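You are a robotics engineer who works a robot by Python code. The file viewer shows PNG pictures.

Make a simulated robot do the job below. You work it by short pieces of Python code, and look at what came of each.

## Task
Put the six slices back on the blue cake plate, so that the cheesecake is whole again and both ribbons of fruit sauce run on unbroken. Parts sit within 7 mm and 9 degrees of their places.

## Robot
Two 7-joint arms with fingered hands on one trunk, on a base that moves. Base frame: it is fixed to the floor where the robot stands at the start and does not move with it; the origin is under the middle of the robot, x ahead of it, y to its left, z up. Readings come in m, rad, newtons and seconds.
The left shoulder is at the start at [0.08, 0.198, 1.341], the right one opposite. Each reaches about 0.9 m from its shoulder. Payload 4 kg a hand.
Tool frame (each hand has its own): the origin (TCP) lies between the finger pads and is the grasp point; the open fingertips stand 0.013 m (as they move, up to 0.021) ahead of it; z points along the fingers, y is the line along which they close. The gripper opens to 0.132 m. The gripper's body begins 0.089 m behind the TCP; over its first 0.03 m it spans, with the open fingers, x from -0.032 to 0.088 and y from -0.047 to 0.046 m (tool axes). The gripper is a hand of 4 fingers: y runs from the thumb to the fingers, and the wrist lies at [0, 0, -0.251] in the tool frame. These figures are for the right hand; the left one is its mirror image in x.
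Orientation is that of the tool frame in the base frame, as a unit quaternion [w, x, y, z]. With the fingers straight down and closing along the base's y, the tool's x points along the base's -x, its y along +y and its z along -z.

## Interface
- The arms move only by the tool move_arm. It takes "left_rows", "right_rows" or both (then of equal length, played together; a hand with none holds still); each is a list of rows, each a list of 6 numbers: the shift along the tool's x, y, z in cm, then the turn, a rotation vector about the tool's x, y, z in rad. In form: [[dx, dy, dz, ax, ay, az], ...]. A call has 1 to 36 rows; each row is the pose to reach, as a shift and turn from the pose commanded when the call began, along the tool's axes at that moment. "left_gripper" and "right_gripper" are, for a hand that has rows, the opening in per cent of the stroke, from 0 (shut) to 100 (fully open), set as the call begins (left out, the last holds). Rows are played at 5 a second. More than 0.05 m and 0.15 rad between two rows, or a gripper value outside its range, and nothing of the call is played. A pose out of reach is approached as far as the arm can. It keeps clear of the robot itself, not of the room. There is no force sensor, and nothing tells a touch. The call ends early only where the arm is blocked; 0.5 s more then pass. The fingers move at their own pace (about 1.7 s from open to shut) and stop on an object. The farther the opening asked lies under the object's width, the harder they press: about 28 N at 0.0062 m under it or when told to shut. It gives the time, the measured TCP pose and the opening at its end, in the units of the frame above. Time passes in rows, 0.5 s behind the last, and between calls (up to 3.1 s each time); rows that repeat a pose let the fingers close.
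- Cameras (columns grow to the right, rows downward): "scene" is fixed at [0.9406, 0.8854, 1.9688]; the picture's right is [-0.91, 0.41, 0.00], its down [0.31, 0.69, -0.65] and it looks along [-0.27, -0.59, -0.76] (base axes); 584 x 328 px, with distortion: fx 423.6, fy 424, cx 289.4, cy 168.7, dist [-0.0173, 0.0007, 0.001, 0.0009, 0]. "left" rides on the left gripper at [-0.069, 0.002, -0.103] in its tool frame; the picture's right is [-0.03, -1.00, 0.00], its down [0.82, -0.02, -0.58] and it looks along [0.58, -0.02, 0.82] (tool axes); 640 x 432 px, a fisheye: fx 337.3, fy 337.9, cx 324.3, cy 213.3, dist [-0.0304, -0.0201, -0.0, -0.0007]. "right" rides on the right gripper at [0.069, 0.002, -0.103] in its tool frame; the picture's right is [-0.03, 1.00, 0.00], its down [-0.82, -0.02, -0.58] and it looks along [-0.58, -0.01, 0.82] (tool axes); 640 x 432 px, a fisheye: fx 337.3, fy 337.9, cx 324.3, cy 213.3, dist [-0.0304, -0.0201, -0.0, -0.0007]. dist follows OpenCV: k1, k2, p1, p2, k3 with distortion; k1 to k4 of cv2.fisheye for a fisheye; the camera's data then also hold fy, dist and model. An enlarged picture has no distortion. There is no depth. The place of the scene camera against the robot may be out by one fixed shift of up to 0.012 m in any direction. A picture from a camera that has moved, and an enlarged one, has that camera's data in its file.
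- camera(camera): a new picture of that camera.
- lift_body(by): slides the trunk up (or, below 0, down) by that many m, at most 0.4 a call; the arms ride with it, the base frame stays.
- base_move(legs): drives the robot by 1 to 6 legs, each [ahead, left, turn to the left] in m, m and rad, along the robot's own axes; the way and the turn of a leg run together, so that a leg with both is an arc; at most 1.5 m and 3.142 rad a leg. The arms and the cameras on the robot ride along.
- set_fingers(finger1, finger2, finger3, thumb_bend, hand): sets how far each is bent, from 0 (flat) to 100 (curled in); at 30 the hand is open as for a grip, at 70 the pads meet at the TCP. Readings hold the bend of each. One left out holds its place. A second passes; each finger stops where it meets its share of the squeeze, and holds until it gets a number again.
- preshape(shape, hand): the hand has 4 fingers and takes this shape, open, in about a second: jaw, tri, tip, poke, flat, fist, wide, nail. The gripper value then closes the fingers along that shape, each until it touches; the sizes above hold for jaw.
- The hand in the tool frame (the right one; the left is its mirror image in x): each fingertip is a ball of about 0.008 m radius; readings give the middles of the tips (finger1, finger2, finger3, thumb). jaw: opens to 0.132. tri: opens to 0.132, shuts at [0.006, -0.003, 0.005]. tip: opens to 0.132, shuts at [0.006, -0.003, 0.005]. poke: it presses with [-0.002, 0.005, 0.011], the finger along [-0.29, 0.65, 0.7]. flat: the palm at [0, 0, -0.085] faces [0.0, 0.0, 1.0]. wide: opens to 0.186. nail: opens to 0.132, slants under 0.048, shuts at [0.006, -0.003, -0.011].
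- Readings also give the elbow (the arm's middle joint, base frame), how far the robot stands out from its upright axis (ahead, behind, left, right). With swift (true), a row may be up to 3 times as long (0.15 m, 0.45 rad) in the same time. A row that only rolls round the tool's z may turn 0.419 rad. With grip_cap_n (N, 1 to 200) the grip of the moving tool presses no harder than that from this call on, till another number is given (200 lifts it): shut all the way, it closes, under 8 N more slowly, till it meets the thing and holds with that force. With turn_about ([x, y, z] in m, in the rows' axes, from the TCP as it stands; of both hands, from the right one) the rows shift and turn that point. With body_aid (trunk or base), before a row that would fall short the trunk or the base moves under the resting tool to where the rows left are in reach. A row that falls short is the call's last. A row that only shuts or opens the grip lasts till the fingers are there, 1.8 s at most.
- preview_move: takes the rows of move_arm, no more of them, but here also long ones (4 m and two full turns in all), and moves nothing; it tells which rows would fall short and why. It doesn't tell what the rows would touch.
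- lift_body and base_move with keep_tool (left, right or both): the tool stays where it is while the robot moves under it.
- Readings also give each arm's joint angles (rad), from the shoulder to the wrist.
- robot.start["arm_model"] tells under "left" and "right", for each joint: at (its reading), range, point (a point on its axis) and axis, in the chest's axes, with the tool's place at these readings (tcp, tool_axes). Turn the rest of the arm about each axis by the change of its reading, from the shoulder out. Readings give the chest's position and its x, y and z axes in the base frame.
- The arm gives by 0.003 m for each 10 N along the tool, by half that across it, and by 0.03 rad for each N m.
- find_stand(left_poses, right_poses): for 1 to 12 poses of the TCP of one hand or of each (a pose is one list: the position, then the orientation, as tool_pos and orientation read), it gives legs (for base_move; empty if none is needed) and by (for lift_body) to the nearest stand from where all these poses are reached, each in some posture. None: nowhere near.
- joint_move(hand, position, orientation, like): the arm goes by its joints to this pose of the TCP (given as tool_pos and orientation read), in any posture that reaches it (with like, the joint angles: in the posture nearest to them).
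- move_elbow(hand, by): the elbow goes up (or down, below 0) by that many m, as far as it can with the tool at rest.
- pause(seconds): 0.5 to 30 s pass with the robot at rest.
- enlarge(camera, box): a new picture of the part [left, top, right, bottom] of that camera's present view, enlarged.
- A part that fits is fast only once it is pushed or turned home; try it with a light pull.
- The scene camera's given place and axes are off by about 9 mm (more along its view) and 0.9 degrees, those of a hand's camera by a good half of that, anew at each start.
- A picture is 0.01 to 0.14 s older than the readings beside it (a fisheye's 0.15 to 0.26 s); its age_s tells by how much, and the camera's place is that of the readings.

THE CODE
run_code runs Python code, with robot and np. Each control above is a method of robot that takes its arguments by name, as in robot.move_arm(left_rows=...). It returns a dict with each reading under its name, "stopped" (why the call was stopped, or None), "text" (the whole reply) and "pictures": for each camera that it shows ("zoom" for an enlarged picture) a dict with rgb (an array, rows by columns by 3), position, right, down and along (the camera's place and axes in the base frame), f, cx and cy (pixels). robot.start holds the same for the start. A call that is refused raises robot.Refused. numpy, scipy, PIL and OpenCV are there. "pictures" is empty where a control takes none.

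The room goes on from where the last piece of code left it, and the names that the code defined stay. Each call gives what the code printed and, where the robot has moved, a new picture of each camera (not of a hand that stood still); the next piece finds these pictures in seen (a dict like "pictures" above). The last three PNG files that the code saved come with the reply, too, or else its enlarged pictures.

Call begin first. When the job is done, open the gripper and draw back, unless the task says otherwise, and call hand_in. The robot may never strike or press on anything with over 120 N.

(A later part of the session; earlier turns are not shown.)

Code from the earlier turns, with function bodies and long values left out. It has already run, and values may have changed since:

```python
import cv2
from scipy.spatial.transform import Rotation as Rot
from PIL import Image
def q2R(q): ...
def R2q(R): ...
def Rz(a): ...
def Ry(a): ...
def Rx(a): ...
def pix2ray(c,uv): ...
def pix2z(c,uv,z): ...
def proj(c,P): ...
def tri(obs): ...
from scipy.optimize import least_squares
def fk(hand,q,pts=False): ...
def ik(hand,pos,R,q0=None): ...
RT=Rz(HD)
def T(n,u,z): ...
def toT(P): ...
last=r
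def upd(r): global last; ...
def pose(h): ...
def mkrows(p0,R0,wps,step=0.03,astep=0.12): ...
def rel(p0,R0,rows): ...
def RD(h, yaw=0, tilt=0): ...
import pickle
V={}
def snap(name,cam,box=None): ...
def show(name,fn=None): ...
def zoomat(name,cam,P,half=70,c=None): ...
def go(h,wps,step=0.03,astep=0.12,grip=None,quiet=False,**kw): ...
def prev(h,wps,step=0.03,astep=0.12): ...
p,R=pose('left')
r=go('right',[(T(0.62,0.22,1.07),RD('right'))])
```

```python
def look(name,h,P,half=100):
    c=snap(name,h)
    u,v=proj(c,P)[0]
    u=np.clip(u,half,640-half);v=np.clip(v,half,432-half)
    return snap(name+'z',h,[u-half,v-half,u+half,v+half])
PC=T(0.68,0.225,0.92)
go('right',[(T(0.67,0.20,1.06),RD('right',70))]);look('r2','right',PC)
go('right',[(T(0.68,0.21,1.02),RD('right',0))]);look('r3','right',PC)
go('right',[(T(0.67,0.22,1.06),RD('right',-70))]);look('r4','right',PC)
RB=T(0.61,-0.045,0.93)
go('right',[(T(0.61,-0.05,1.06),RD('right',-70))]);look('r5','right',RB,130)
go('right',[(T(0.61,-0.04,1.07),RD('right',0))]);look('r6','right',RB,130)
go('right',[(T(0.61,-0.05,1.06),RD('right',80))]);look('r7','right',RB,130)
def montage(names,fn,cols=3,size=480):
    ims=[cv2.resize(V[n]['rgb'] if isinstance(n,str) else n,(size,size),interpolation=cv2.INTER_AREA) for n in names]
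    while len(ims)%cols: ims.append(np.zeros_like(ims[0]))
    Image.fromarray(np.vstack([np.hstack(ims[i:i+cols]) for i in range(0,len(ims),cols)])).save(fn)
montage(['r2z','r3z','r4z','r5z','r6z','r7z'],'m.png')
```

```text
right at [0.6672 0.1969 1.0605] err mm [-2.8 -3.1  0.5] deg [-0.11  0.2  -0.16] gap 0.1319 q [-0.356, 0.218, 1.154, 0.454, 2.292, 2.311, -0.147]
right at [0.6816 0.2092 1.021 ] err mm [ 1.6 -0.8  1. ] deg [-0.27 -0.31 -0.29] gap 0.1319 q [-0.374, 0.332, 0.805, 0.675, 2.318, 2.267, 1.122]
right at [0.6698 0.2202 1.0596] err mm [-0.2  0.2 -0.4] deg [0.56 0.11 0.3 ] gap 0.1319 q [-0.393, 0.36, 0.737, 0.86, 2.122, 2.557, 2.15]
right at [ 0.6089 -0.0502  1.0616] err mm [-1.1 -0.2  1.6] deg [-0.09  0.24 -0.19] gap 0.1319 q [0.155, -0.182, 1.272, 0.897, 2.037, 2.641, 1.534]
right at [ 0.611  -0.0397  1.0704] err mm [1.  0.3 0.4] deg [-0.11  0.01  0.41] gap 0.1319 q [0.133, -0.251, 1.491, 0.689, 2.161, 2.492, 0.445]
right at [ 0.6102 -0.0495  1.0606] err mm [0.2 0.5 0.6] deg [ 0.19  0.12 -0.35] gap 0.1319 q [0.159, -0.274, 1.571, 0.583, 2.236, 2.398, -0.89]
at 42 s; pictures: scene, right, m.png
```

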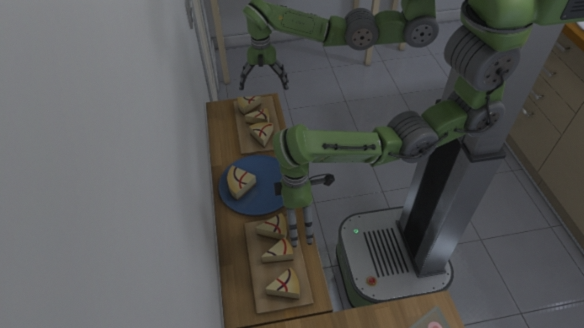

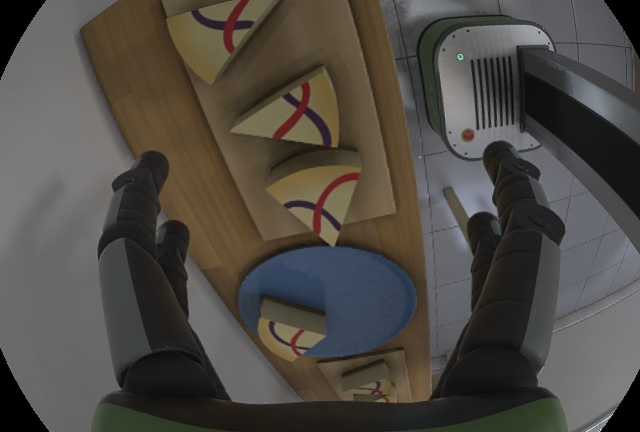

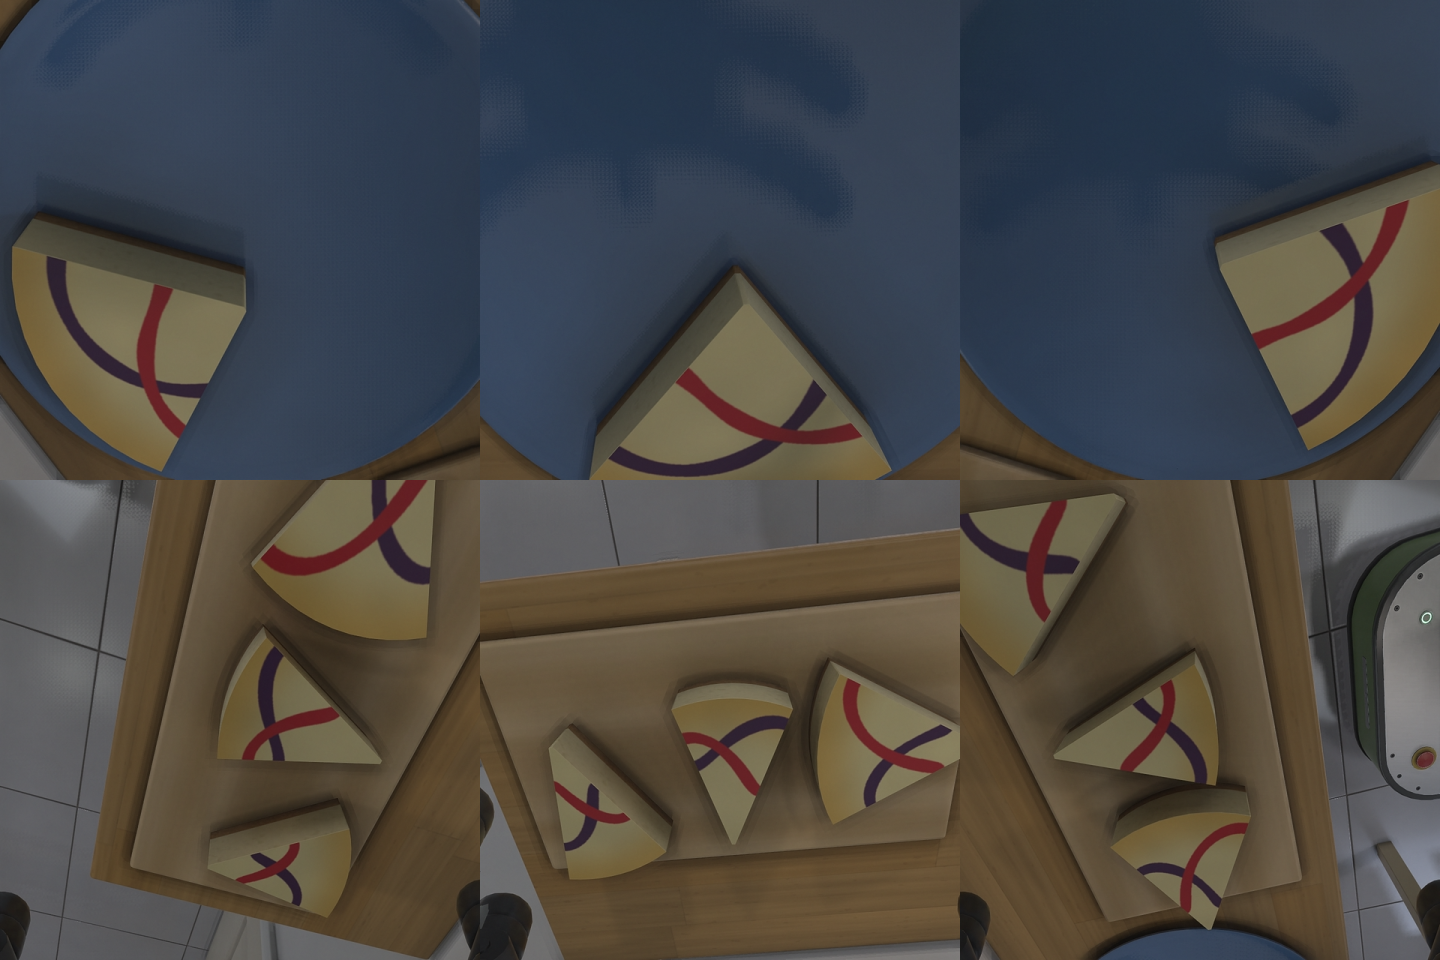

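```python
go('right',[(T(0.60,-0.08,1.07),RD('right',0))])
LB=T(0.61,0.50,0.93)
go('left',[(T(0.62,0.52,1.07),RD('left',0))]);look('l1','left',LB,150)
go('left',[(T(0.62,0.54,1.06),RD('left',70))]);look('l2','left',LB,130)
go('left',[(T(0.62,0.46,1.06),RD('left',-70))]);look('l3','left',LB,130)
PC=T(0.71,0.225,0.93)
go('left',[(T(0.68,0.23,1.06),RD('left',-70))]);look('l4','left',PC)
go('left',[(T(0.68,0.23,1.04),RD('left',0))]);look('l5','left',PC)
go('left',[(T(0.68,0.23,1.06),RD('left',70))]);look('l6','left',PC)
go('left',[(T(0.60,0.52,1.07),RD('left',0))])
montage(['l1z','l2z','l3z','l4z','l5z','l6z'],'m.png')
pickle.dump(V,open('V.pkl','wb'))
```

```text
right at [ 0.5999 -0.0805  1.0694] err mm [-0.1 -0.5 -0.6] deg [-0.26 -0.2   0.41] gap 0.1319 q [0.232, -0.232, 1.4, 0.826, 2.049, 2.632, 0.237]
left at [0.6209 0.5208 1.0695] err mm [ 0.9  0.8 -0.5] deg [-0.01 -0.11  0.29] gap 0.132 q [0.246, -0.136, 1.356, 0.756, 2.089, 2.587, 0.283]
left at [0.6205 0.5385 1.0617] err mm [ 0.5 -1.5  1.7] deg [-0.1  -0.31 -0.16] gap 0.132 q [0.284, -0.079, 1.178, 0.899, 2.047, 2.639, 1.414]
left at [0.6179 0.4607 1.0616] err mm [-2.1  0.7  1.6] deg [0.15 0.17 0.21] gap 0.132 q [0.11, -0.248, 1.559, 0.569, 2.224, 2.409, -0.668]
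left at [0.68   0.2294 1.0604] err mm [ 0.  -0.6  0.4] deg [-0.08  0.08 -0.27] gap 0.132 q [-0.353, 0.288, 1.063, 0.499, 2.278, 2.34, -0.162]
left at [0.681  0.2317 1.0402] err mm [1.  1.7 0.2] deg [-0.24 -0.09  0.29] gap 0.132 q [-0.353, 0.33, 0.801, 0.768, 2.215, 2.426, 1.009]
left at [0.6788 0.2289 1.0594] err mm [-1.2 -1.1 -0.6] deg [ 0.26 -0.25 -0.16] gap 0.132 q [-0.36, 0.394, 0.66, 0.932, 2.054, 2.62, 2.07]
left at [0.6013 0.5185 1.0686] err mm [ 1.3 -1.5 -1.4] deg [-0.18  0.37  0.16] gap 0.132 q [0.253, -0.257, 1.471, 0.721, 2.142, 2.524, 0.325]
at 66 s; pictures: scene, right, left, m.png
```

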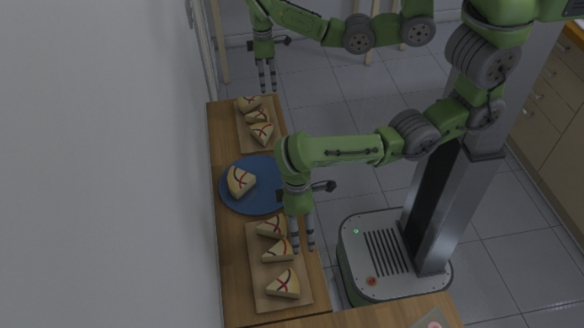

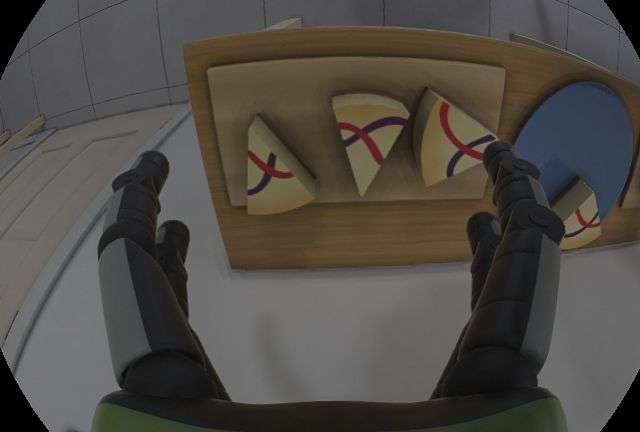

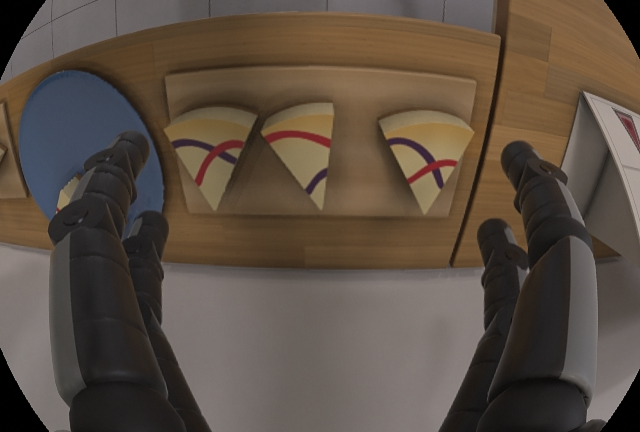

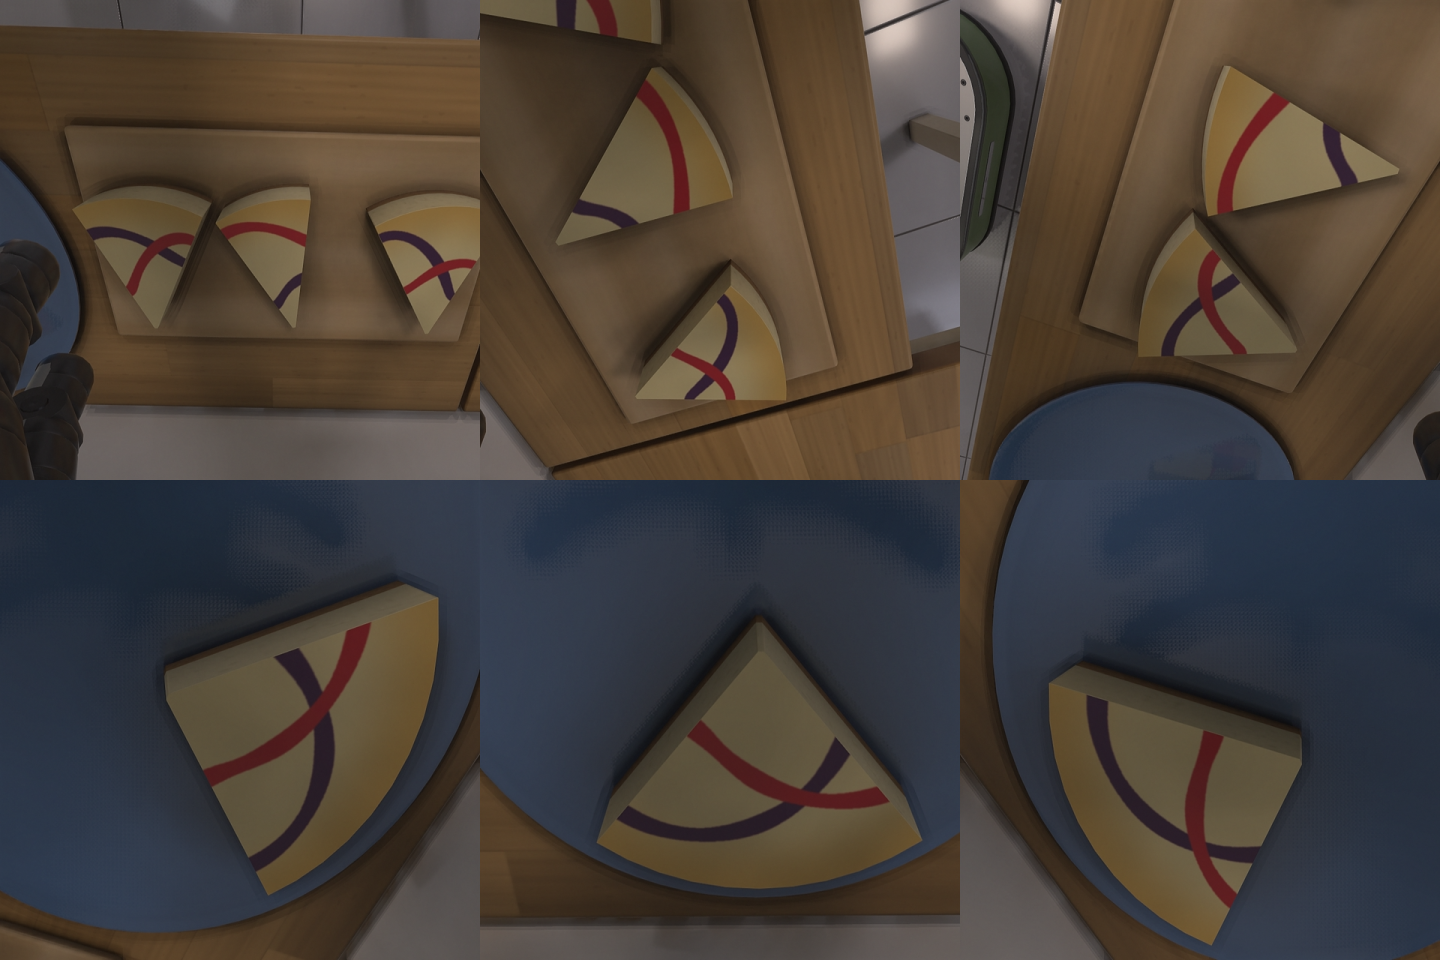

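```python
CAL={'left':np.zeros(6),'right':np.zeros(6)}
def cc(c,cal=None):
    if isinstance(c,str): c=V[c]
    if c['cam']=='scene': return c
    x=(CAL if cal is None else cal)[c['cam']]
    Rt=c['tool'][1]; dR=Rot.from_rotvec(Rt@x[3:]).as_matrix()
    d=dict(c); d['position']=c['position']+Rt@x[:3]
    for k in('right','down','along'): d[k]=dR@c[k]
    return d
def ortho(c,n0,u0,z,half=0.1,res=0.0005,halfu=None):
    c=cc(c); halfu=halfu or half
    ns=n0+half-np.arange(int(round(2*half/res)))*res; us=u0+halfu-np.arange(int(round(2*halfu/res)))*res
    N,U=np.meshgrid(ns,us,indexing='ij')
    P=np.stack([N.ravel(),U.ravel(),np.full(N.size,z)],1)@RT.T
    uv=proj(c,P).astype(np.float32)
    return cv2.remap(c['rgb'],uv[:,0].reshape(N.shape),uv[:,1].reshape(N.shape),cv2.INTER_CUBIC)
def redmask(im):
    f=im.astype(float)+1
    return (f[...,0]>2.3*f[...,1])&(f[...,0]>45)&(f[...,2]>0.7*f[...,1])
def purmask(im):
    f=im.astype(float)+1
    return (f[...,2]>1.2*f[...,1])&(f[...,0]>1.15*f[...,1])&(f[...,0]<1.35*f[...,2])&(f[...,2]>22)
from scipy import ndimage as ndi
def blobs(name,z=0.935,minpx=60):
    c=cc(name); m=redmask(c['rgb']); L,n=ndi.label(m); out=[]
    for i in range(1,n+1):
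        yy,xx=np.nonzero(L==i)
        if len(xx)<minpx: continue
        edge=xx.min()==0 or yy.min()==0 or xx.max()==m.shape[1]-1 or yy.max()==m.shape[0]-1
        out.append((toT(pix2z(c,[xx.mean(),yy.mean()],z)[0]).round(4).tolist(),len(xx),bool(edge),(round(xx.mean(),1),round(yy.mean(),1))))
    return out
for k in V:
    if k.endswith('z'): print(k,blobs(k))
montage([ortho(k,0.70,0.23,0.935) for k in ('r1z','r2z','r4z','l4z','l5z','l6z')],'m.png',size=400)
```

```text
r0z [([0.6259, 0.0304, 0.935], 2239, False, (np.float64(476.7), np.float64(313.0))), ([0.6318, -0.0467, 0.935], 1376, False, (np.float64(282.2), np.float64(332.0))), ([0.6536, -0.1233, 0.935], 1048, False, (np.float64(100.3), np.float64(383.3)))]
l0z [([0.6268, 0.4984, 0.935], 2198, False, (np.float64(327.8), np.float64(291.0))), ([0.6441, 0.4314, 0.935], 2415, False, (np.float64(142.1), np.float64(332.3))), ([0.6516, 0.6013, 0.935], 1180, True, (np.float64(602.9), np.float64(360.4)))]
r1z [([0.7179, 0.2442, 0.935], 1084, False, (np.float64(378.4), np.float64(460.6)))]
r2z [([0.7215, 0.241, 0.935], 3905, False, (np.float64(206.5), np.float64(478.7)))]
r3z [([0.7223, 0.2416, 0.935], 4889, False, (np.float64(373.9), np.float64(558.1)))]
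r4z [([0.7273, 0.2451, 0.935], 5432, False, (np.float64(508.9), np.float64(377.2)))]
r5z [([0.6283, 0.0296, 0.935], 5215, True, (np.float64(461.3), np.float64(77.8))), ([0.6348, -0.0448, 0.935], 2116, False, (np.float64(385.3), np.float64(329.7))), ([0.6557, -0.1208, 0.935], 1075, False, (np.float64(364.0), np.float64(515.1)))]
r6z [([0.6223, 0.0304, 0.935], 2847, False, (np.float64(532.9), np.float64(341.1))), ([0.6327, -0.046, 0.935], 1701, False, (np.float64(327.7), np.float64(371.5))), ([0.6592, -0.1206, 0.935], 1261, False, (np.float64(146.0), np.float64(437.0)))]
r7z [([0.657, -0.1225, 0.935], 3276, False, (np.float64(109.1), np.float64(102.1))), ([0.6317, -0.047, 0.935], 2077, False, (np.float64(258.0), np.float64(333.8))), ([0.6225, 0.0295, 0.935], 1867, False, (np.float64(325.3), np.float64(506.0)))]
l1z [([0.6298, 0.5025, 0.935], 1412, False, (np.float64(353.0), np.float64(307.8))), ([0.6471, 0.4349, 0.935], 1562, False, (np.float64(207.0), np.float64(340.6))), ([0.6524, 0.612, 0.935], 1093, False, (np.float64(585.2), np.float64(362.2)))]
l2z [([0.6378, 0.4449, 0.935], 1102, True, (np.float64(165.7), np.float64(21.6))), ([0.6315, 0.492, 0.935], 3304, False, (np.float64(252.1), np.float64(192.7))), ([0.6549, 0.6032, 0.935], 1306, False, (np.float64(303.7), np.float64(495.7)))]
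l3z [([0.6306, 0.5069, 0.935], 3204, False, (np.float64(381.4), np.float64(198.7))), ([0.6466, 0.4392, 0.935], 2229, False, (np.float64(339.0), np.float64(402.5)))]
l4z [([0.7269, 0.2507, 0.935], 6457, False, (np.float64(400.8), np.float64(310.4)))]
l5z [([0.7197, 0.2433, 0.935], 5883, False, (np.float64(400.5), np.float64(398.8)))]
l6z [([0.7234, 0.2394, 0.935], 4858, False, (np.float64(325.8), np.float64(448.3)))]
at 66 s; pictures: m.png
```

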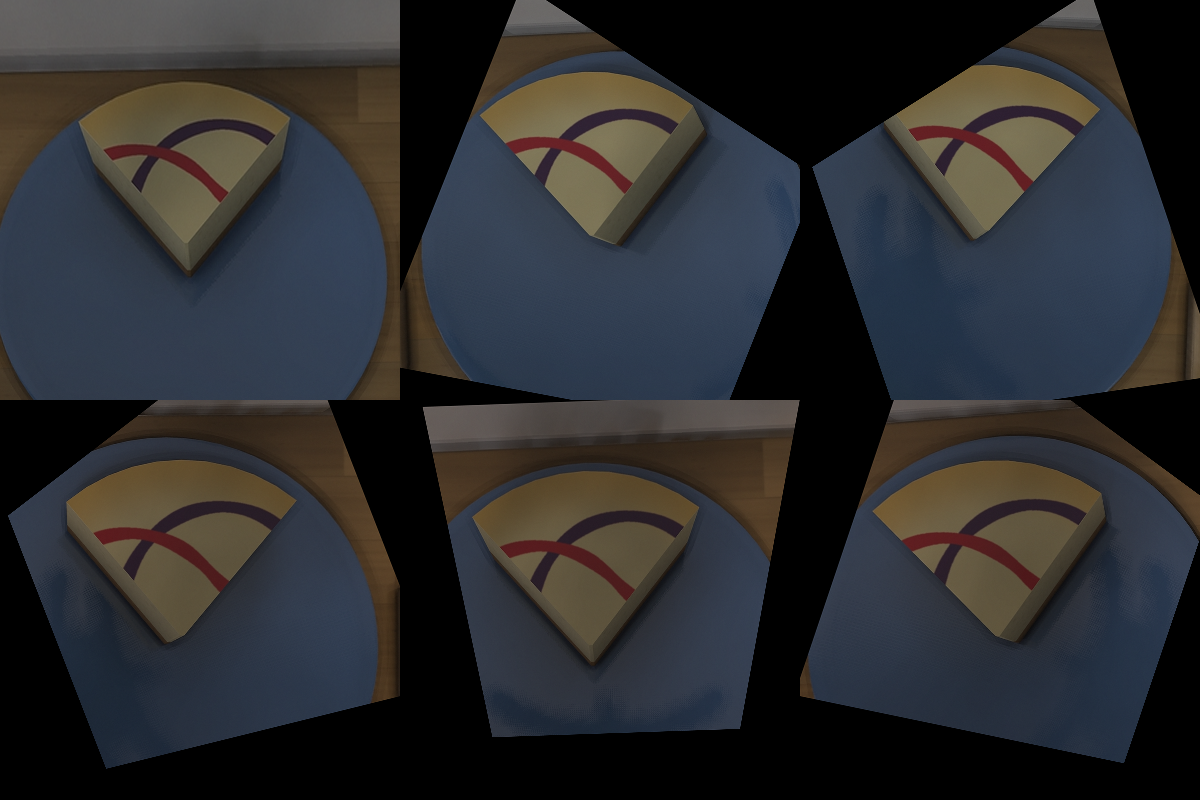

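```python
from scipy.linalg import sqrtm
def redcontours(name,minpx=300):
    c=V[name]; f=cv2.GaussianBlur(c['rgb'],(0,0),0.7).astype(float)+1
    m=redmask(c['rgb']); 
    s=(f[...,0]-f[...,1])/(f[...,0]+f[...,1])
    m2=(f[...,0]>1.9*f[...,1])&ndi.binary_dilation(m,iterations=2)
    cs,_=cv2.findContours(m2.astype(np.uint8),cv2.RETR_EXTERNAL,cv2.CHAIN_APPROX_NONE)
    out=[]
    for k in cs:
        k=k[:,0].astype(float)
        if cv2.contourArea(k.astype(np.float32))<minpx: continue
        if k.min()<=1 or k[:,0].max()>=m.shape[1]-2 or k[:,1].max()>=m.shape[0]-2: continue
        out.append(k)
    return out
def pmom(P):
    m=cv2.moments(((P-P.mean(0))*1000).astype(np.float32))
    c=np.array([m['m10'],m['m01']])/m['m00']+P.mean(0)*1000
    C=np.array([[m['mu20'],m['mu11']],[m['mu11'],m['mu02']]])/m['m00']
    w,v=np.linalg.eigh(C); S=v@np.diag(np.sqrt(w))@v.T
    return np.r_[c,S[0,0],S[0,1],S[1,1]]
REF={'A':(0.657,-0.122),'B':(0.632,-0.046),'C':(0.623,0.03),'D':(0.645,0.435),'E':(0.63,0.5),'F':(0.653,0.608),'P':(0.722,0.243)}
obs=[]
for k in V:
    if not k.endswith('z') or k=='r0z': continue
    for ct in redcontours(k):
        p=toT(pix2z(V[k],ct.mean(0),0.935))[0,:2]
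        s=min(REF,key=lambda a:np.linalg.norm(p-REF[a]))
        if np.linalg.norm(p-REF[s])<0.02: obs.append((k,s,ct))
print([(k,s) for k,s,_ in obs])
views=sorted({k for k,_,_ in obs})
def resid(x,ret=False):
    cal={'left':x[:6],'right':x[6:12]}; zb,zp=x[12:14]; dv=x[14:].reshape(-1,6)
    M={}
    for k,s,ct in obs:
        h=V[k]['cam']; c=cc(k,{h:cal[h]+dv[views.index(k)]})
        M.setdefault(s,[]).append(pmom(toT(pix2z(c,ct,zp if s=='P' else zb))[:,:2]))
    if ret: return M
    r=[((np.array(m)-np.mean(m,0))/[0.2,0.2,0.08,0.08,0.08]).ravel() for m in M.values()]
    r.append(x[:12]/np.array([.003]*3+[.006]*3+[.003]*3+[.006]*3))
    r.append((dv/np.array([.0004]*3+[.0015]*3)).ravel())
    return np.concatenate(r)
x0=np.r_[np.zeros(12),0.935,0.935,np.zeros(6*len(views))]
s=least_squares(resid,x0,x_scale=0.001,diff_step=None,jac=lambda x:np.stack([(resid(x+e*2e-4)-resid(x-e*2e-4))/4e-4 for e in np.eye(len(x))],1),max_nfev=12)
print(s.cost,len(s.fun),s.x[:14].round(4))
print('sd',np.sqrt(np.diag(np.linalg.inv(s.jac.T@s.jac)))[:14].round(4))
print(s.x[14:].reshape(-1,6).round(4))
xx=s.x.copy();xx[14:]=0
for k,m in resid(xx,True).items(): print(k,np.array(m).round(1).tolist())
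```

```text
[('l0z', 'D'), ('l0z', 'E'), ('r1z', 'P'), ('r2z', 'P'), ('r3z', 'P'), ('r4z', 'P'), ('r5z', 'A'), ('r5z', 'B'), ('r6z', 'A'), ('r6z', 'B'), ('r6z', 'C'), ('r7z', 'C'), ('r7z', 'B'), ('r7z', 'A'), ('l1z', 'F'), ('l1z', 'D'), ('l1z', 'E'), ('l2z', 'F'), ('l2z', 'E'), ('l3z', 'D'), ('l3z', 'E'), ('l4z', 'P'), ('l5z', 'P'), ('l6z', 'P')]
350.80835754253525 216 [ 0.005   0.0002  0.0059  0.0048  0.0075  0.0176  0.0061 -0.0031 -0.0063 -0.0046 -0.0219 -0.0114  0.9396  0.9403]
sd [0.001  0.0008 0.0022 0.0034 0.0041 0.0041 0.0009 0.0008 0.0022 0.0031 0.0028 0.004  0.0033 0.0028]
[[ 0.0009 -0.001  -0.0002  0.0034  0.003  -0.0014]
 [-0.0007  0.0015  0.0001 -0.0045 -0.0026  0.0017]
 [ 0.0002 -0.0002  0.0004  0.0007  0.      0.0001]
 [-0.0003 -0.0001 -0.0005  0.0005 -0.0001 -0.0002]
 [-0.0005  0.0003  0.0003 -0.0019 -0.0012 -0.003 ]
 [ 0.0008 -0.0004 -0.0006  0.0014  0.0032 -0.0003]
 [-0.0003 -0.0002  0.0006  0.0007 -0.0019  0.0042]
 [-0.0007 -0.0008 -0.0008  0.0021 -0.0044  0.0022]
 [ 0.0004  0.0001  0.0004 -0.0004  0.0022  0.0036]
 [-0.0004  0.0005 -0.0002 -0.0013 -0.0013 -0.0008]
 [ 0.0004 -0.0007  0.0002  0.004   0.0002 -0.0049]
 [-0.0002  0.0006  0.     -0.0007 -0.0013 -0.0084]
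 [ 0.0004  0.     -0.0003 -0.0033  0.001   0.0079]
 [ 0.0001  0.0002  0.0004 -0.0007  0.0022 -0.0003]]
D [[645.8, 432.1, 9.0, -6.5, 10.8], [649.2, 436.6, 9.0, -6.5, 10.7], [647.5, 434.0, 8.9, -6.5, 10.7]]
E [[629.5, 497.6, 2.5, 1.1, 14.2], [633.0, 502.8, 2.5, 1.1, 14.3], [632.0, 499.1, 2.5, 1.1, 14.3], [631.4, 499.0, 2.5, 1.1, 14.0]]
P [[720.7, 245.2, 5.5, 5.0, 16.6], [724.2, 245.0, 5.3, 4.8, 17.3], [722.8, 242.4, 5.7, 5.2, 16.9], [725.6, 243.1, 6.2, 5.7, 16.5], [724.8, 242.6, 6.0, 5.5, 16.8], [721.6, 242.6, 5.6, 5.1, 16.8], [724.4, 244.7, 5.3, 4.7, 17.5]]
A [[656.5, -123.4, 5.3, 4.1, 8.4], [661.8, -122.2, 4.9, 3.9, 8.8], [660.1, -122.0, 5.1, 4.0, 8.8]]
B [[633.3, -45.7, 8.3, 5.7, 8.1], [634.3, -46.1, 7.8, 5.7, 8.7], [634.4, -45.5, 7.9, 5.7, 8.6]]
C [[623.9, 32.5, 10.8, 8.0, 14.6], [625.4, 34.4, 11.0, 8.1, 14.7]]
F [[657.0, 607.1, 4.3, -3.8, 9.6], [655.8, 604.1, 4.3, -3.8, 9.6]]
at 66 s; pictures: none, as the robot has not moved
```

```python
RB=T(0.61,-0.045,0.93)
r=go('right',[(T(0.61,-0.05,1.06),RD('right',70))]);print(r['clock'])
look('t1','right',RB,130)
r=upd(robot.pause(seconds=1.0));print(r['clock'],r['right_tool_pos'],r['right_orientation'])
look('t2','right',RB,130)
r=upd(robot.pause(seconds=1.0));print(r['clock'],r['right_tool_pos'],r['right_orientation'])
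look('t3','right',RB,130)
for k in('t1z','t2z','t3z'):
    print(k,V[k]['position'],V[k]['right'],V[k]['along'],V[k]['f'],V[k]['cx'],V[k]['cy'],[pmom(toT(pix2z(V[k],ct,0.94))[:,:2]).round(1).tolist() for ct in redcontours(k)])
montage(['t1z','t2z','t3z'],'m.png',size=400)
```

```text
right at [ 0.6106 -0.05    1.0589] err mm [ 0.6 -0.  -1.1] deg [-0.1  -0.05 -0.26] gap 0.1319 q [0.159, -0.26, 1.499, 0.653, 2.215, 2.419, -0.737]
69.3
70.3 [0.5794, -0.1993, 1.0591] [0.0, -0.465, 0.885, -0.001]
71.3 [0.5794, -0.1993, 1.0591] [0.0, -0.465, 0.885, -0.001]
t1z [ 0.5384 -0.253   1.1613] [-0.8102  0.5861 -0.0005] [ 0.3371  0.4653 -0.8184] 648.8 317.8 534.3 [[624.5, 27.1, 11.2, 7.6, 12.6], [629.1, -47.2, 8.0, 5.4, 7.4], [649.7, -120.5, 5.2, 4.0, 8.0]]
t2z [ 0.5385 -0.253   1.1615] [-0.8097  0.5867 -0.0006] [ 0.3376  0.4651 -0.8183] 648.8 317.8 534.3 [[625.8, 28.3, 11.3, 7.7, 12.7], [630.4, -46.9, 8.1, 5.4, 7.5], [651.4, -120.9, 5.3, 4.0, 8.1]]
t3z [ 0.5385 -0.253   1.1615] [-0.8097  0.5867 -0.0007] [ 0.3377  0.4651 -0.8183] 648.8 317.8 534.3 [[625.8, 28.3, 11.3, 7.7, 12.7], [630.4, -46.8, 8.1, 5.4, 7.5], [651.4, -120.9, 5.3, 4.0, 8.1]]
at 71 s; pictures: scene, right, m.png
```

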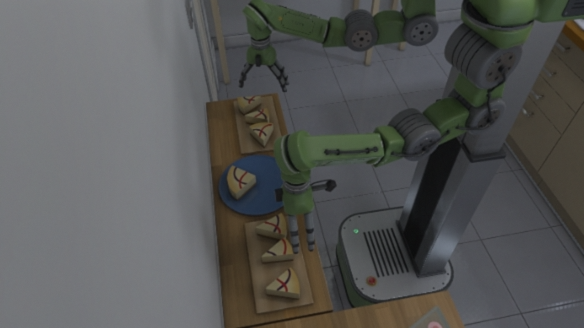

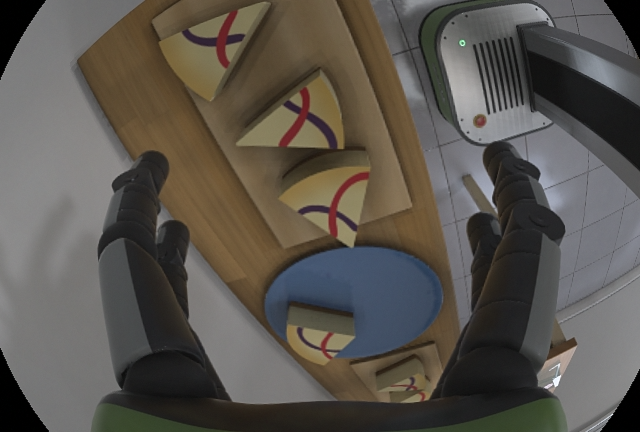

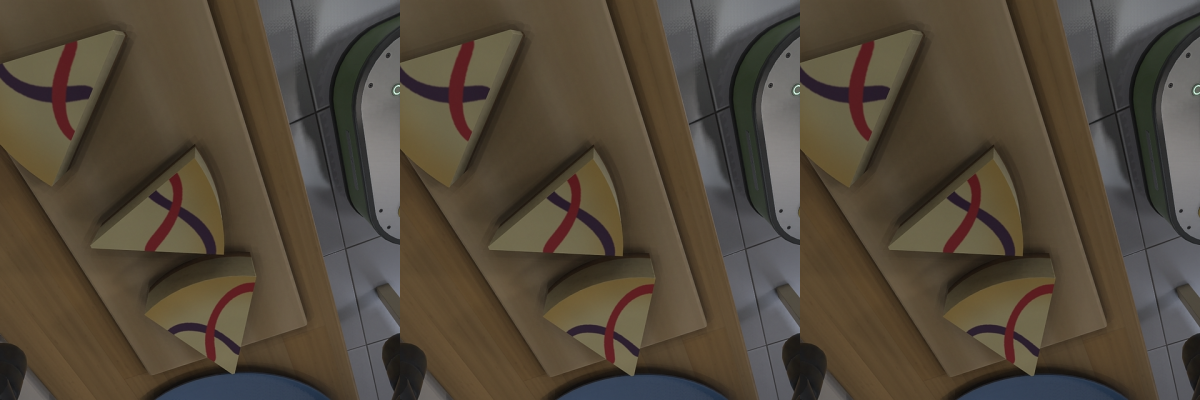

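```python
V={}
def look(name,h,P,half=100):
    upd(robot.pause(seconds=0.7))
    c=snap(name,h)
    u,v=proj(c,P)[0]
    u=np.clip(u,half,640-half);v=np.clip(v,half,432-half)
    return snap(name+'z',h,[u-half,v-half,u+half,v+half])
RB=T(0.62,-0.045,0.935);PC=T(0.715,0.235,0.935);LB=T(0.63,0.51,0.935)
look('r1','right',RB,140)
go('right',[(T(0.62,-0.04,1.07),RD('right',0))]);look('r2','right',RB,150)
go('right',[(T(0.62,-0.03,1.06),RD('right',-70))]);look('r3','right',RB,140)
go('right',[(T(0.62,0.03,1.0),RD('right',0))]);look('r4','right',T(0.62,0.03,0.935),130)
go('right',[(T(0.63,-0.1,1.0),RD('right',0))]);look('r5','right',T(0.645,-0.1,0.935),130)
go('right',[(T(0.62,0.22,1.07),RD('right',0))]);look('r6','right',T(0.68,0.235,0.935),120)
go('right',[(T(0.68,0.23,1.05),RD('right',-70))]);look('r7','right',PC)
go('right',[(T(0.69,0.23,1.0),RD('right',0))]);look('r8','right',PC,120)
go('right',[(T(0.68,0.22,1.05),RD('right',70))]);look('r9','right',PC)
go('right',[(T(0.68,0.22,1.05),RD('right',140))]);look('r10','right',PC)
go('right',[(T(0.62,0.05,1.05),RD('right',70)),(T(0.60,-0.08,1.07),RD('right',0))])
```

```text
right at [ 0.6201 -0.0407  1.0703] err mm [ 0.1 -0.7  0.3] deg [ 0.13  0.1  -0.18] gap 0.1319 q [0.136, -0.155, 1.314, 0.826, 2.059, 2.621, 0.351]
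right at [ 0.6211 -0.0291  1.0599] err mm [ 1.1  0.9 -0.1] deg [-0.07 -0.25  0.05] gap 0.1319 q [0.11, -0.148, 1.246, 0.89, 2.063, 2.621, 1.597]
right at [0.6177 0.0304 0.9997] err mm [-2.3  0.4 -0.3] deg [-0.11  0.01  0.05] gap 0.1319 q [-0.028, -0.201, 1.197, 0.84, 2.288, 2.316, 0.74]
right at [ 0.6294 -0.0995  1.0002] err mm [-0.6  0.5  0.2] deg [ 0.11 -0.01 -0.06] gap 0.1319 q [0.26, -0.082, 1.176, 0.7, 2.339, 2.244, 0.503]
right at [0.6214 0.2231 1.0701] err mm [1.4 3.1 0.1] deg [-0.24 -0.09 -0.18] gap 0.1319 q [-0.443, 0.054, 1.196, 0.691, 2.136, 2.52, 1.009]
right at [0.6811 0.2303 1.0482] err mm [ 1.1  0.3 -1.8] deg [0.32 0.02 0.14] gap 0.1319 q [-0.405, 0.422, 0.67, 0.819, 2.199, 2.45, 2.241]
right at [0.6881 0.2302 1.0015] err mm [-1.9  0.2  1.5] deg [-0.21  0.14  0.28] gap 0.1319 q [-0.401, 0.422, 0.696, 0.621, 2.384, 2.164, 1.206]
right at [0.6805 0.2187 1.0505] err mm [ 0.5 -1.3  0.5] deg [-0.2  -0.11 -0.01] gap 0.1319 q [-0.387, 0.319, 1.019, 0.459, 2.328, 2.25, -0.079]
right at [0.6791 0.2208 1.0497] err mm [-0.9  0.8 -0.3] deg [ 0.1  -0.05  0.04] gap 0.1319 q [-0.391, 0.314, 1.155, 0.269, 2.396, 2.15, -1.237]
right at [ 0.6015 -0.0807  1.0703] err mm [ 1.5 -0.7  0.3] deg [ 0.33 -0.16  0.29] gap 0.1319 q [0.237, -0.227, 1.395, 0.81, 2.082, 2.601, 0.262]
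at 106 s; pictures: scene, right, 117_zoom.png, 121_zoom.png, 125_zoom.png
```

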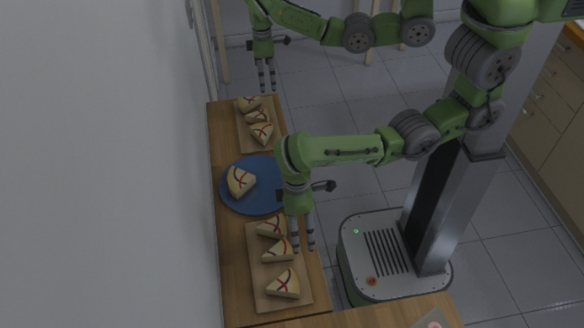

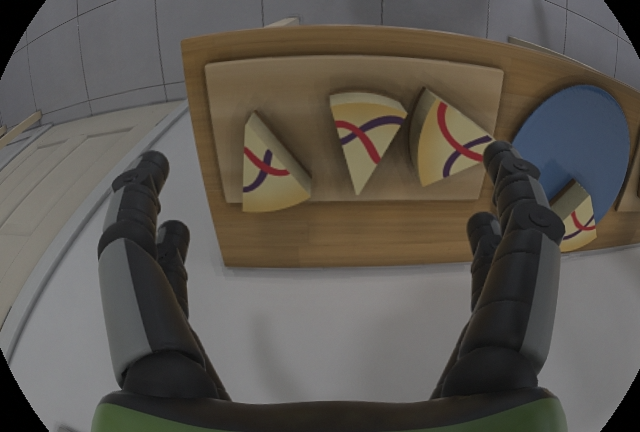

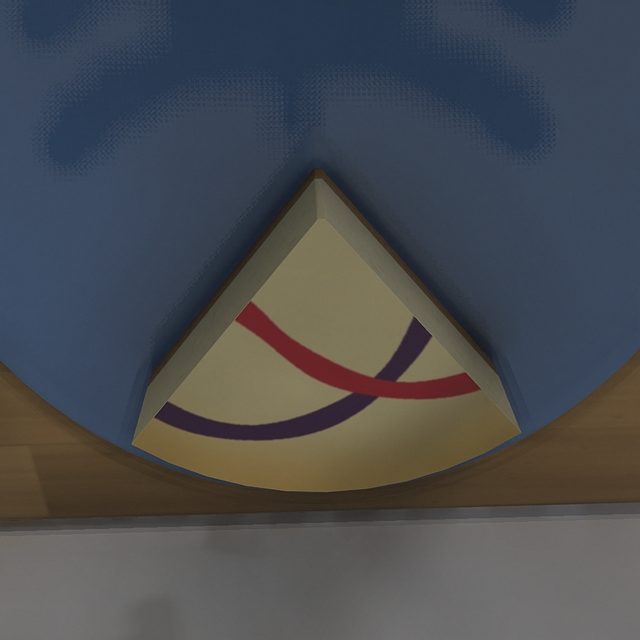

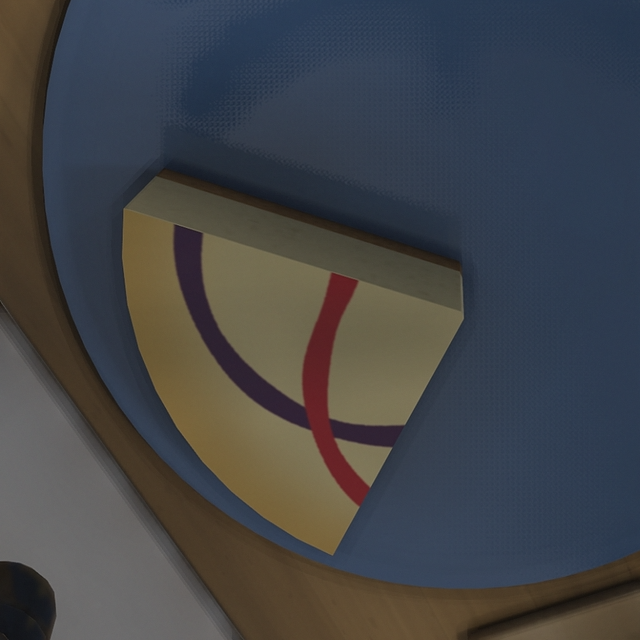

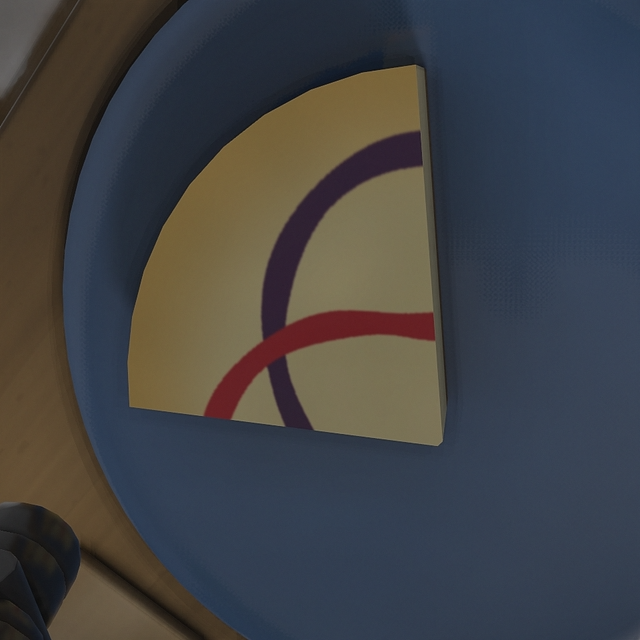

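```python
go('left',[(T(0.62,0.52,1.07),RD('left',0))]);look('l1','left',LB,160)
go('left',[(T(0.62,0.52,1.06),RD('left',70))]);look('l2','left',LB,140)
go('left',[(T(0.62,0.50,1.06),RD('left',-70))]);look('l3','left',LB,140)
go('left',[(T(0.63,0.59,1.0),RD('left',0))]);look('l4','left',T(0.64,0.6,0.935),130)
go('left',[(T(0.63,0.46,1.0),RD('left',0))]);look('l5','left',T(0.64,0.46,0.935),150)
go('left',[(T(0.63,0.4,1.05),RD('left',-30)),(T(0.68,0.25,1.05),RD('left',-70))]);look('l6','left',PC)
go('left',[(T(0.68,0.25,1.05),RD('left',-140))]);look('l7','left',PC)
go('left',[(T(0.68,0.25,1.05),RD('left',-70)),(T(0.69,0.24,1.0),RD('left',0))]);look('l8','left',PC,120)
go('left',[(T(0.68,0.24,1.05),RD('left',70))]);look('l9','left',PC)
go('left',[(T(0.60,0.52,1.07),RD('left',0))])
pickle.dump(V,open('V.pkl','wb'))
obs=[]
for k in V:
    if not k.endswith('z'): continue
    for ct in redcontours(k):
        p=toT(pix2z(V[k],ct.mean(0),0.935))[0,:2]
        s=min(REF,key=lambda a:np.linalg.norm(p-REF[a]))
        if np.linalg.norm(p-REF[s])<0.02: obs.append((k,s,ct))
print([(k,s) for k,s,_ in obs])
views=sorted({k for k,_,_ in obs})
x0=np.r_[np.zeros(12),0.935,0.935,np.zeros(6*len(views))]
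s=least_squares(resid,x0,x_scale=0.001,jac=lambda x:np.stack([(resid(x+e*2e-4)-resid(x-e*2e-4))/4e-4 for e in np.eye(len(x))],1),max_nfev=8)
print(s.cost,len(s.fun),s.x[:14].round(4))
print('sd',np.sqrt(np.diag(np.linalg.inv(s.jac.T@s.jac)))[:14].round(4))
print(s.x[14:].reshape(-1,6).std(0).round(4))
xx=s.x.copy();xx[14:]=0
for k,m in resid(xx,True).items(): print(k,np.array(m).round(1).tolist())
```

```text
left at [0.6212 0.521  1.069 ] err mm [ 1.2  1.  -1. ] deg [ 0.21 -0.14 -0.4 ] gap 0.132 q [0.244, -0.159, 1.408, 0.688, 2.152, 2.503, 0.339]
left at [0.6181 0.5211 1.0602] err mm [-1.9  1.1  0.2] deg [0.1  0.31 0.09] gap 0.132 q [0.246, -0.105, 1.211, 0.881, 2.046, 2.637, 1.459]
left at [0.6213 0.4978 1.0567] err mm [ 1.3 -2.2 -3.3] deg [-0.15 -0.33  0.05] gap 0.132 q [0.199, -0.211, 1.536, 0.541, 2.264, 2.36, -0.724]
left at [0.6289 0.5895 1.0011] err mm [-1.1 -0.5  1.1] deg [-0.34  0.04  0.29] gap 0.132 q [0.384, 0.012, 1.084, 0.724, 2.307, 2.297, 0.36]
left at [0.6296 0.4597 1.0021] err mm [-0.4 -0.3  2.1] deg [-0.01 -0.11  0.16] gap 0.132 q [0.106, -0.129, 1.133, 0.852, 2.264, 2.353, 0.595]
left at [0.6825 0.2487 1.048 ] err mm [ 2.5 -1.3 -2. ] deg [-0.09  0.24 -0.02] gap 0.132 q [-0.319, 0.262, 1.058, 0.501, 2.304, 2.297, -0.166]
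left at [0.6794 0.2513 1.0511] err mm [-0.6  1.3  1.1] deg [ 0.3  -0.28 -0.05] gap 0.132 q [-0.319, 0.225, 1.215, 0.321, 2.363, 2.192, -1.325]
left at [0.6895 0.2396 0.9996] err mm [-0.5 -0.4 -0.4] deg [0.03 0.23 0.29] gap 0.132 q [-0.328, 0.374, 0.661, 0.75, 2.34, 2.243, 1.108]
left at [0.6819 0.2415 1.0506] err mm [1.9 1.5 0.6] deg [ 0.05 -0.1   0.25] gap 0.132 q [-0.335, 0.377, 0.653, 0.929, 2.11, 2.557, 2.108]
left at [0.5991 0.5192 1.0711] err mm [-0.9 -0.8  1.1] deg [-0.03 -0.23  0.05] gap 0.132 q [0.253, -0.265, 1.454, 0.768, 2.122, 2.546, 0.304]
[('r1z', 'C'), ('r1z', 'B'), ('r1z', 'A'), ('r2z', 'A'), ('r2z', 'B'), ('r2z', 'C'), ('r3z', 'A'), ('r3z', 'B'), ('r3z', 'C'), ('r4z', 'C'), ('r5z', 'A'), ('r5z', 'B'), ('r6z', 'P'), ('r7z', 'P'), ('r8z', 'P'), ('r9z', 'P'), ('r10z', 'P'), ('l1z', 'F'), ('l1z', 'D'), ('l1z', 'E'), ('l2z', 'F'), ('l2z', 'E'), ('l3z', 'D'), ('l3z', 'E'), ('l4z', 'F'), ('l5z', 'D'), ('l5z', 'E'), ('l6z', 'P'), ('l7z', 'P'), ('l8z', 'P'), ('l9z', 'P')]
72.97546379051431 281 [ 0.0058  0.001   0.0058  0.0045 -0.0028 -0.0054  0.0066 -0.0007 -0.006  -0.0015 -0.0077  0.0023  0.9302  0.9283]
sd [0.0007 0.0007 0.0021 0.0029 0.0032 0.0033 0.0006 0.0007 0.0022 0.0026 0.0022 0.0031 0.0023 0.0024]
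[0.0003 0.0004 0.0003 0.0015 0.0011 0.0007]
C [[628.1, 34.5, 12.2, 8.4, 13.7], [629.9, 34.2, 12.2, 8.4, 13.7], [631.2, 35.8, 12.4, 8.4, 14.0], [629.4, 35.6, 12.3, 8.4, 13.8]]
B [[632.7, -46.7, 8.7, 5.8, 8.1], [634.5, -47.4, 8.8, 5.8, 8.1], [635.9, -46.3, 8.8, 5.9, 8.1], [634.9, -46.7, 8.9, 5.9, 8.2]]
A [[654.8, -126.3, 5.7, 4.3, 8.6], [656.8, -127.7, 5.6, 4.3, 8.4], [658.7, -126.6, 5.5, 4.2, 8.5], [657.3, -127.9, 5.7, 4.4, 8.7]]
P [[727.8, 243.5, 5.9, 5.5, 17.6], [726.2, 244.8, 5.9, 5.4, 17.6], [726.5, 244.5, 6.0, 5.4, 17.5], [726.9, 244.5, 6.0, 5.5, 17.6], [728.4, 245.1, 6.0, 5.5, 17.6], [726.1, 244.1, 6.0, 5.5, 17.7], [725.6, 243.1, 6.0, 5.5, 17.7], [725.6, 243.6, 6.0, 5.5, 17.6], [725.6, 243.0, 6.0, 5.5, 17.7]]
F [[654.8, 606.7, 4.7, -4.1, 9.7], [654.3, 609.7, 4.7, -4.1, 9.8], [656.0, 609.1, 4.7, -4.1, 9.9]]
D [[651.2, 430.4, 9.6, -6.8, 10.8], [651.6, 431.8, 9.6, -6.8, 10.8], [651.4, 431.0, 9.6, -6.8, 10.9]]
E [[632.8, 498.4, 2.5, 0.9, 14.9], [632.4, 500.5, 2.5, 0.8, 14.9], [633.5, 499.8, 2.5, 0.9, 14.8], [633.0, 498.7, 2.5, 0.8, 14.8]]
at 143 s; pictures: scene, 155_zoom.png, 159_zoom.png, 163_zoom.png
```

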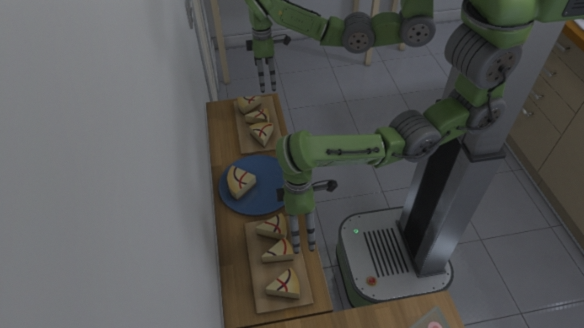

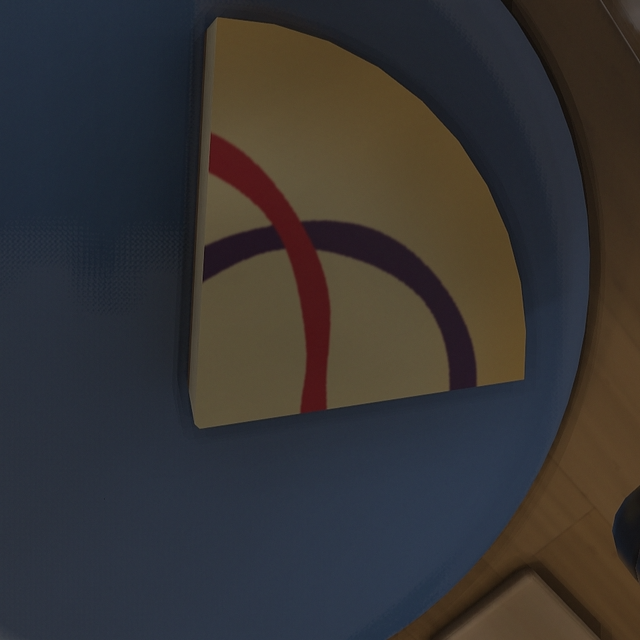

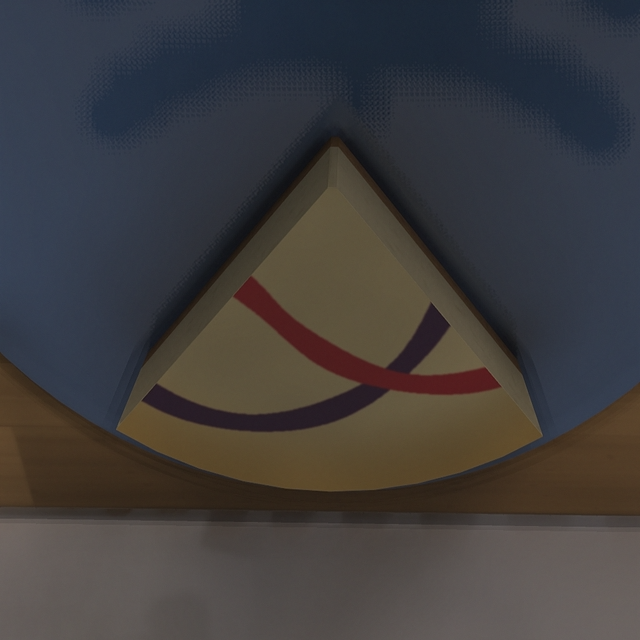

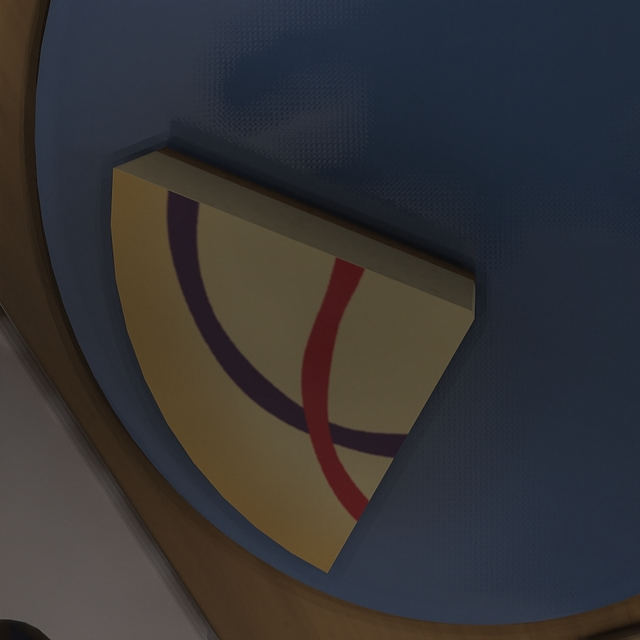

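```python
CAL={'left':s.x[:6].copy(),'right':s.x[6:12].copy()}
ZB,ZP=s.x[12:14]
upd(robot.pause(seconds=0.5))
ims=[]
for h in('right','left'):
    c=cc(snap('tmp',h)); p,R=pose(h)
    for i,t in enumerate(last[h+'_fingertips']):
        P=p+R@np.array(t); u,v=proj(c,P)[0]
        z=cc(snap(f'tip_{h}{i}',h,[u-35,v-35,u+35,v+35])); im=np.clip(z['rgb']*2.0,0,255).astype(np.uint8).copy()
        d=P-z['position'];d/=np.linalg.norm(d);a=np.cross(d,[1,0,0]);a/=np.linalg.norm(a);b=np.cross(d,a)
        for th in np.linspace(0,6.28,60):
            q=proj(z,P+0.008*(np.cos(th)*a+np.sin(th)*b))[0];cv2.circle(im,(int(q[0]),int(q[1])),2,(0,255,0),-1)
        ims.append(im)
montage(ims,'m.png',cols=4,size=320)
a=np.hstack([ortho('l1z',0.64,0.515,ZB,0.07,0.0004,0.15),ortho('r8z',0.72,0.237,ZP,0.07,0.0004,0.07)])
b=np.hstack([ortho('r2z',0.63,-0.04,ZB,0.07,0.0004,0.15),ortho('l8z',0.72,0.237,ZP,0.07,0.0004,0.07)])
Image.fromarray(np.clip(np.vstack([a,b])*1.5,0,255).astype(np.uint8)).save('o.png')
```

```text
at 143 s; pictures: scene, m.png, o.png
```

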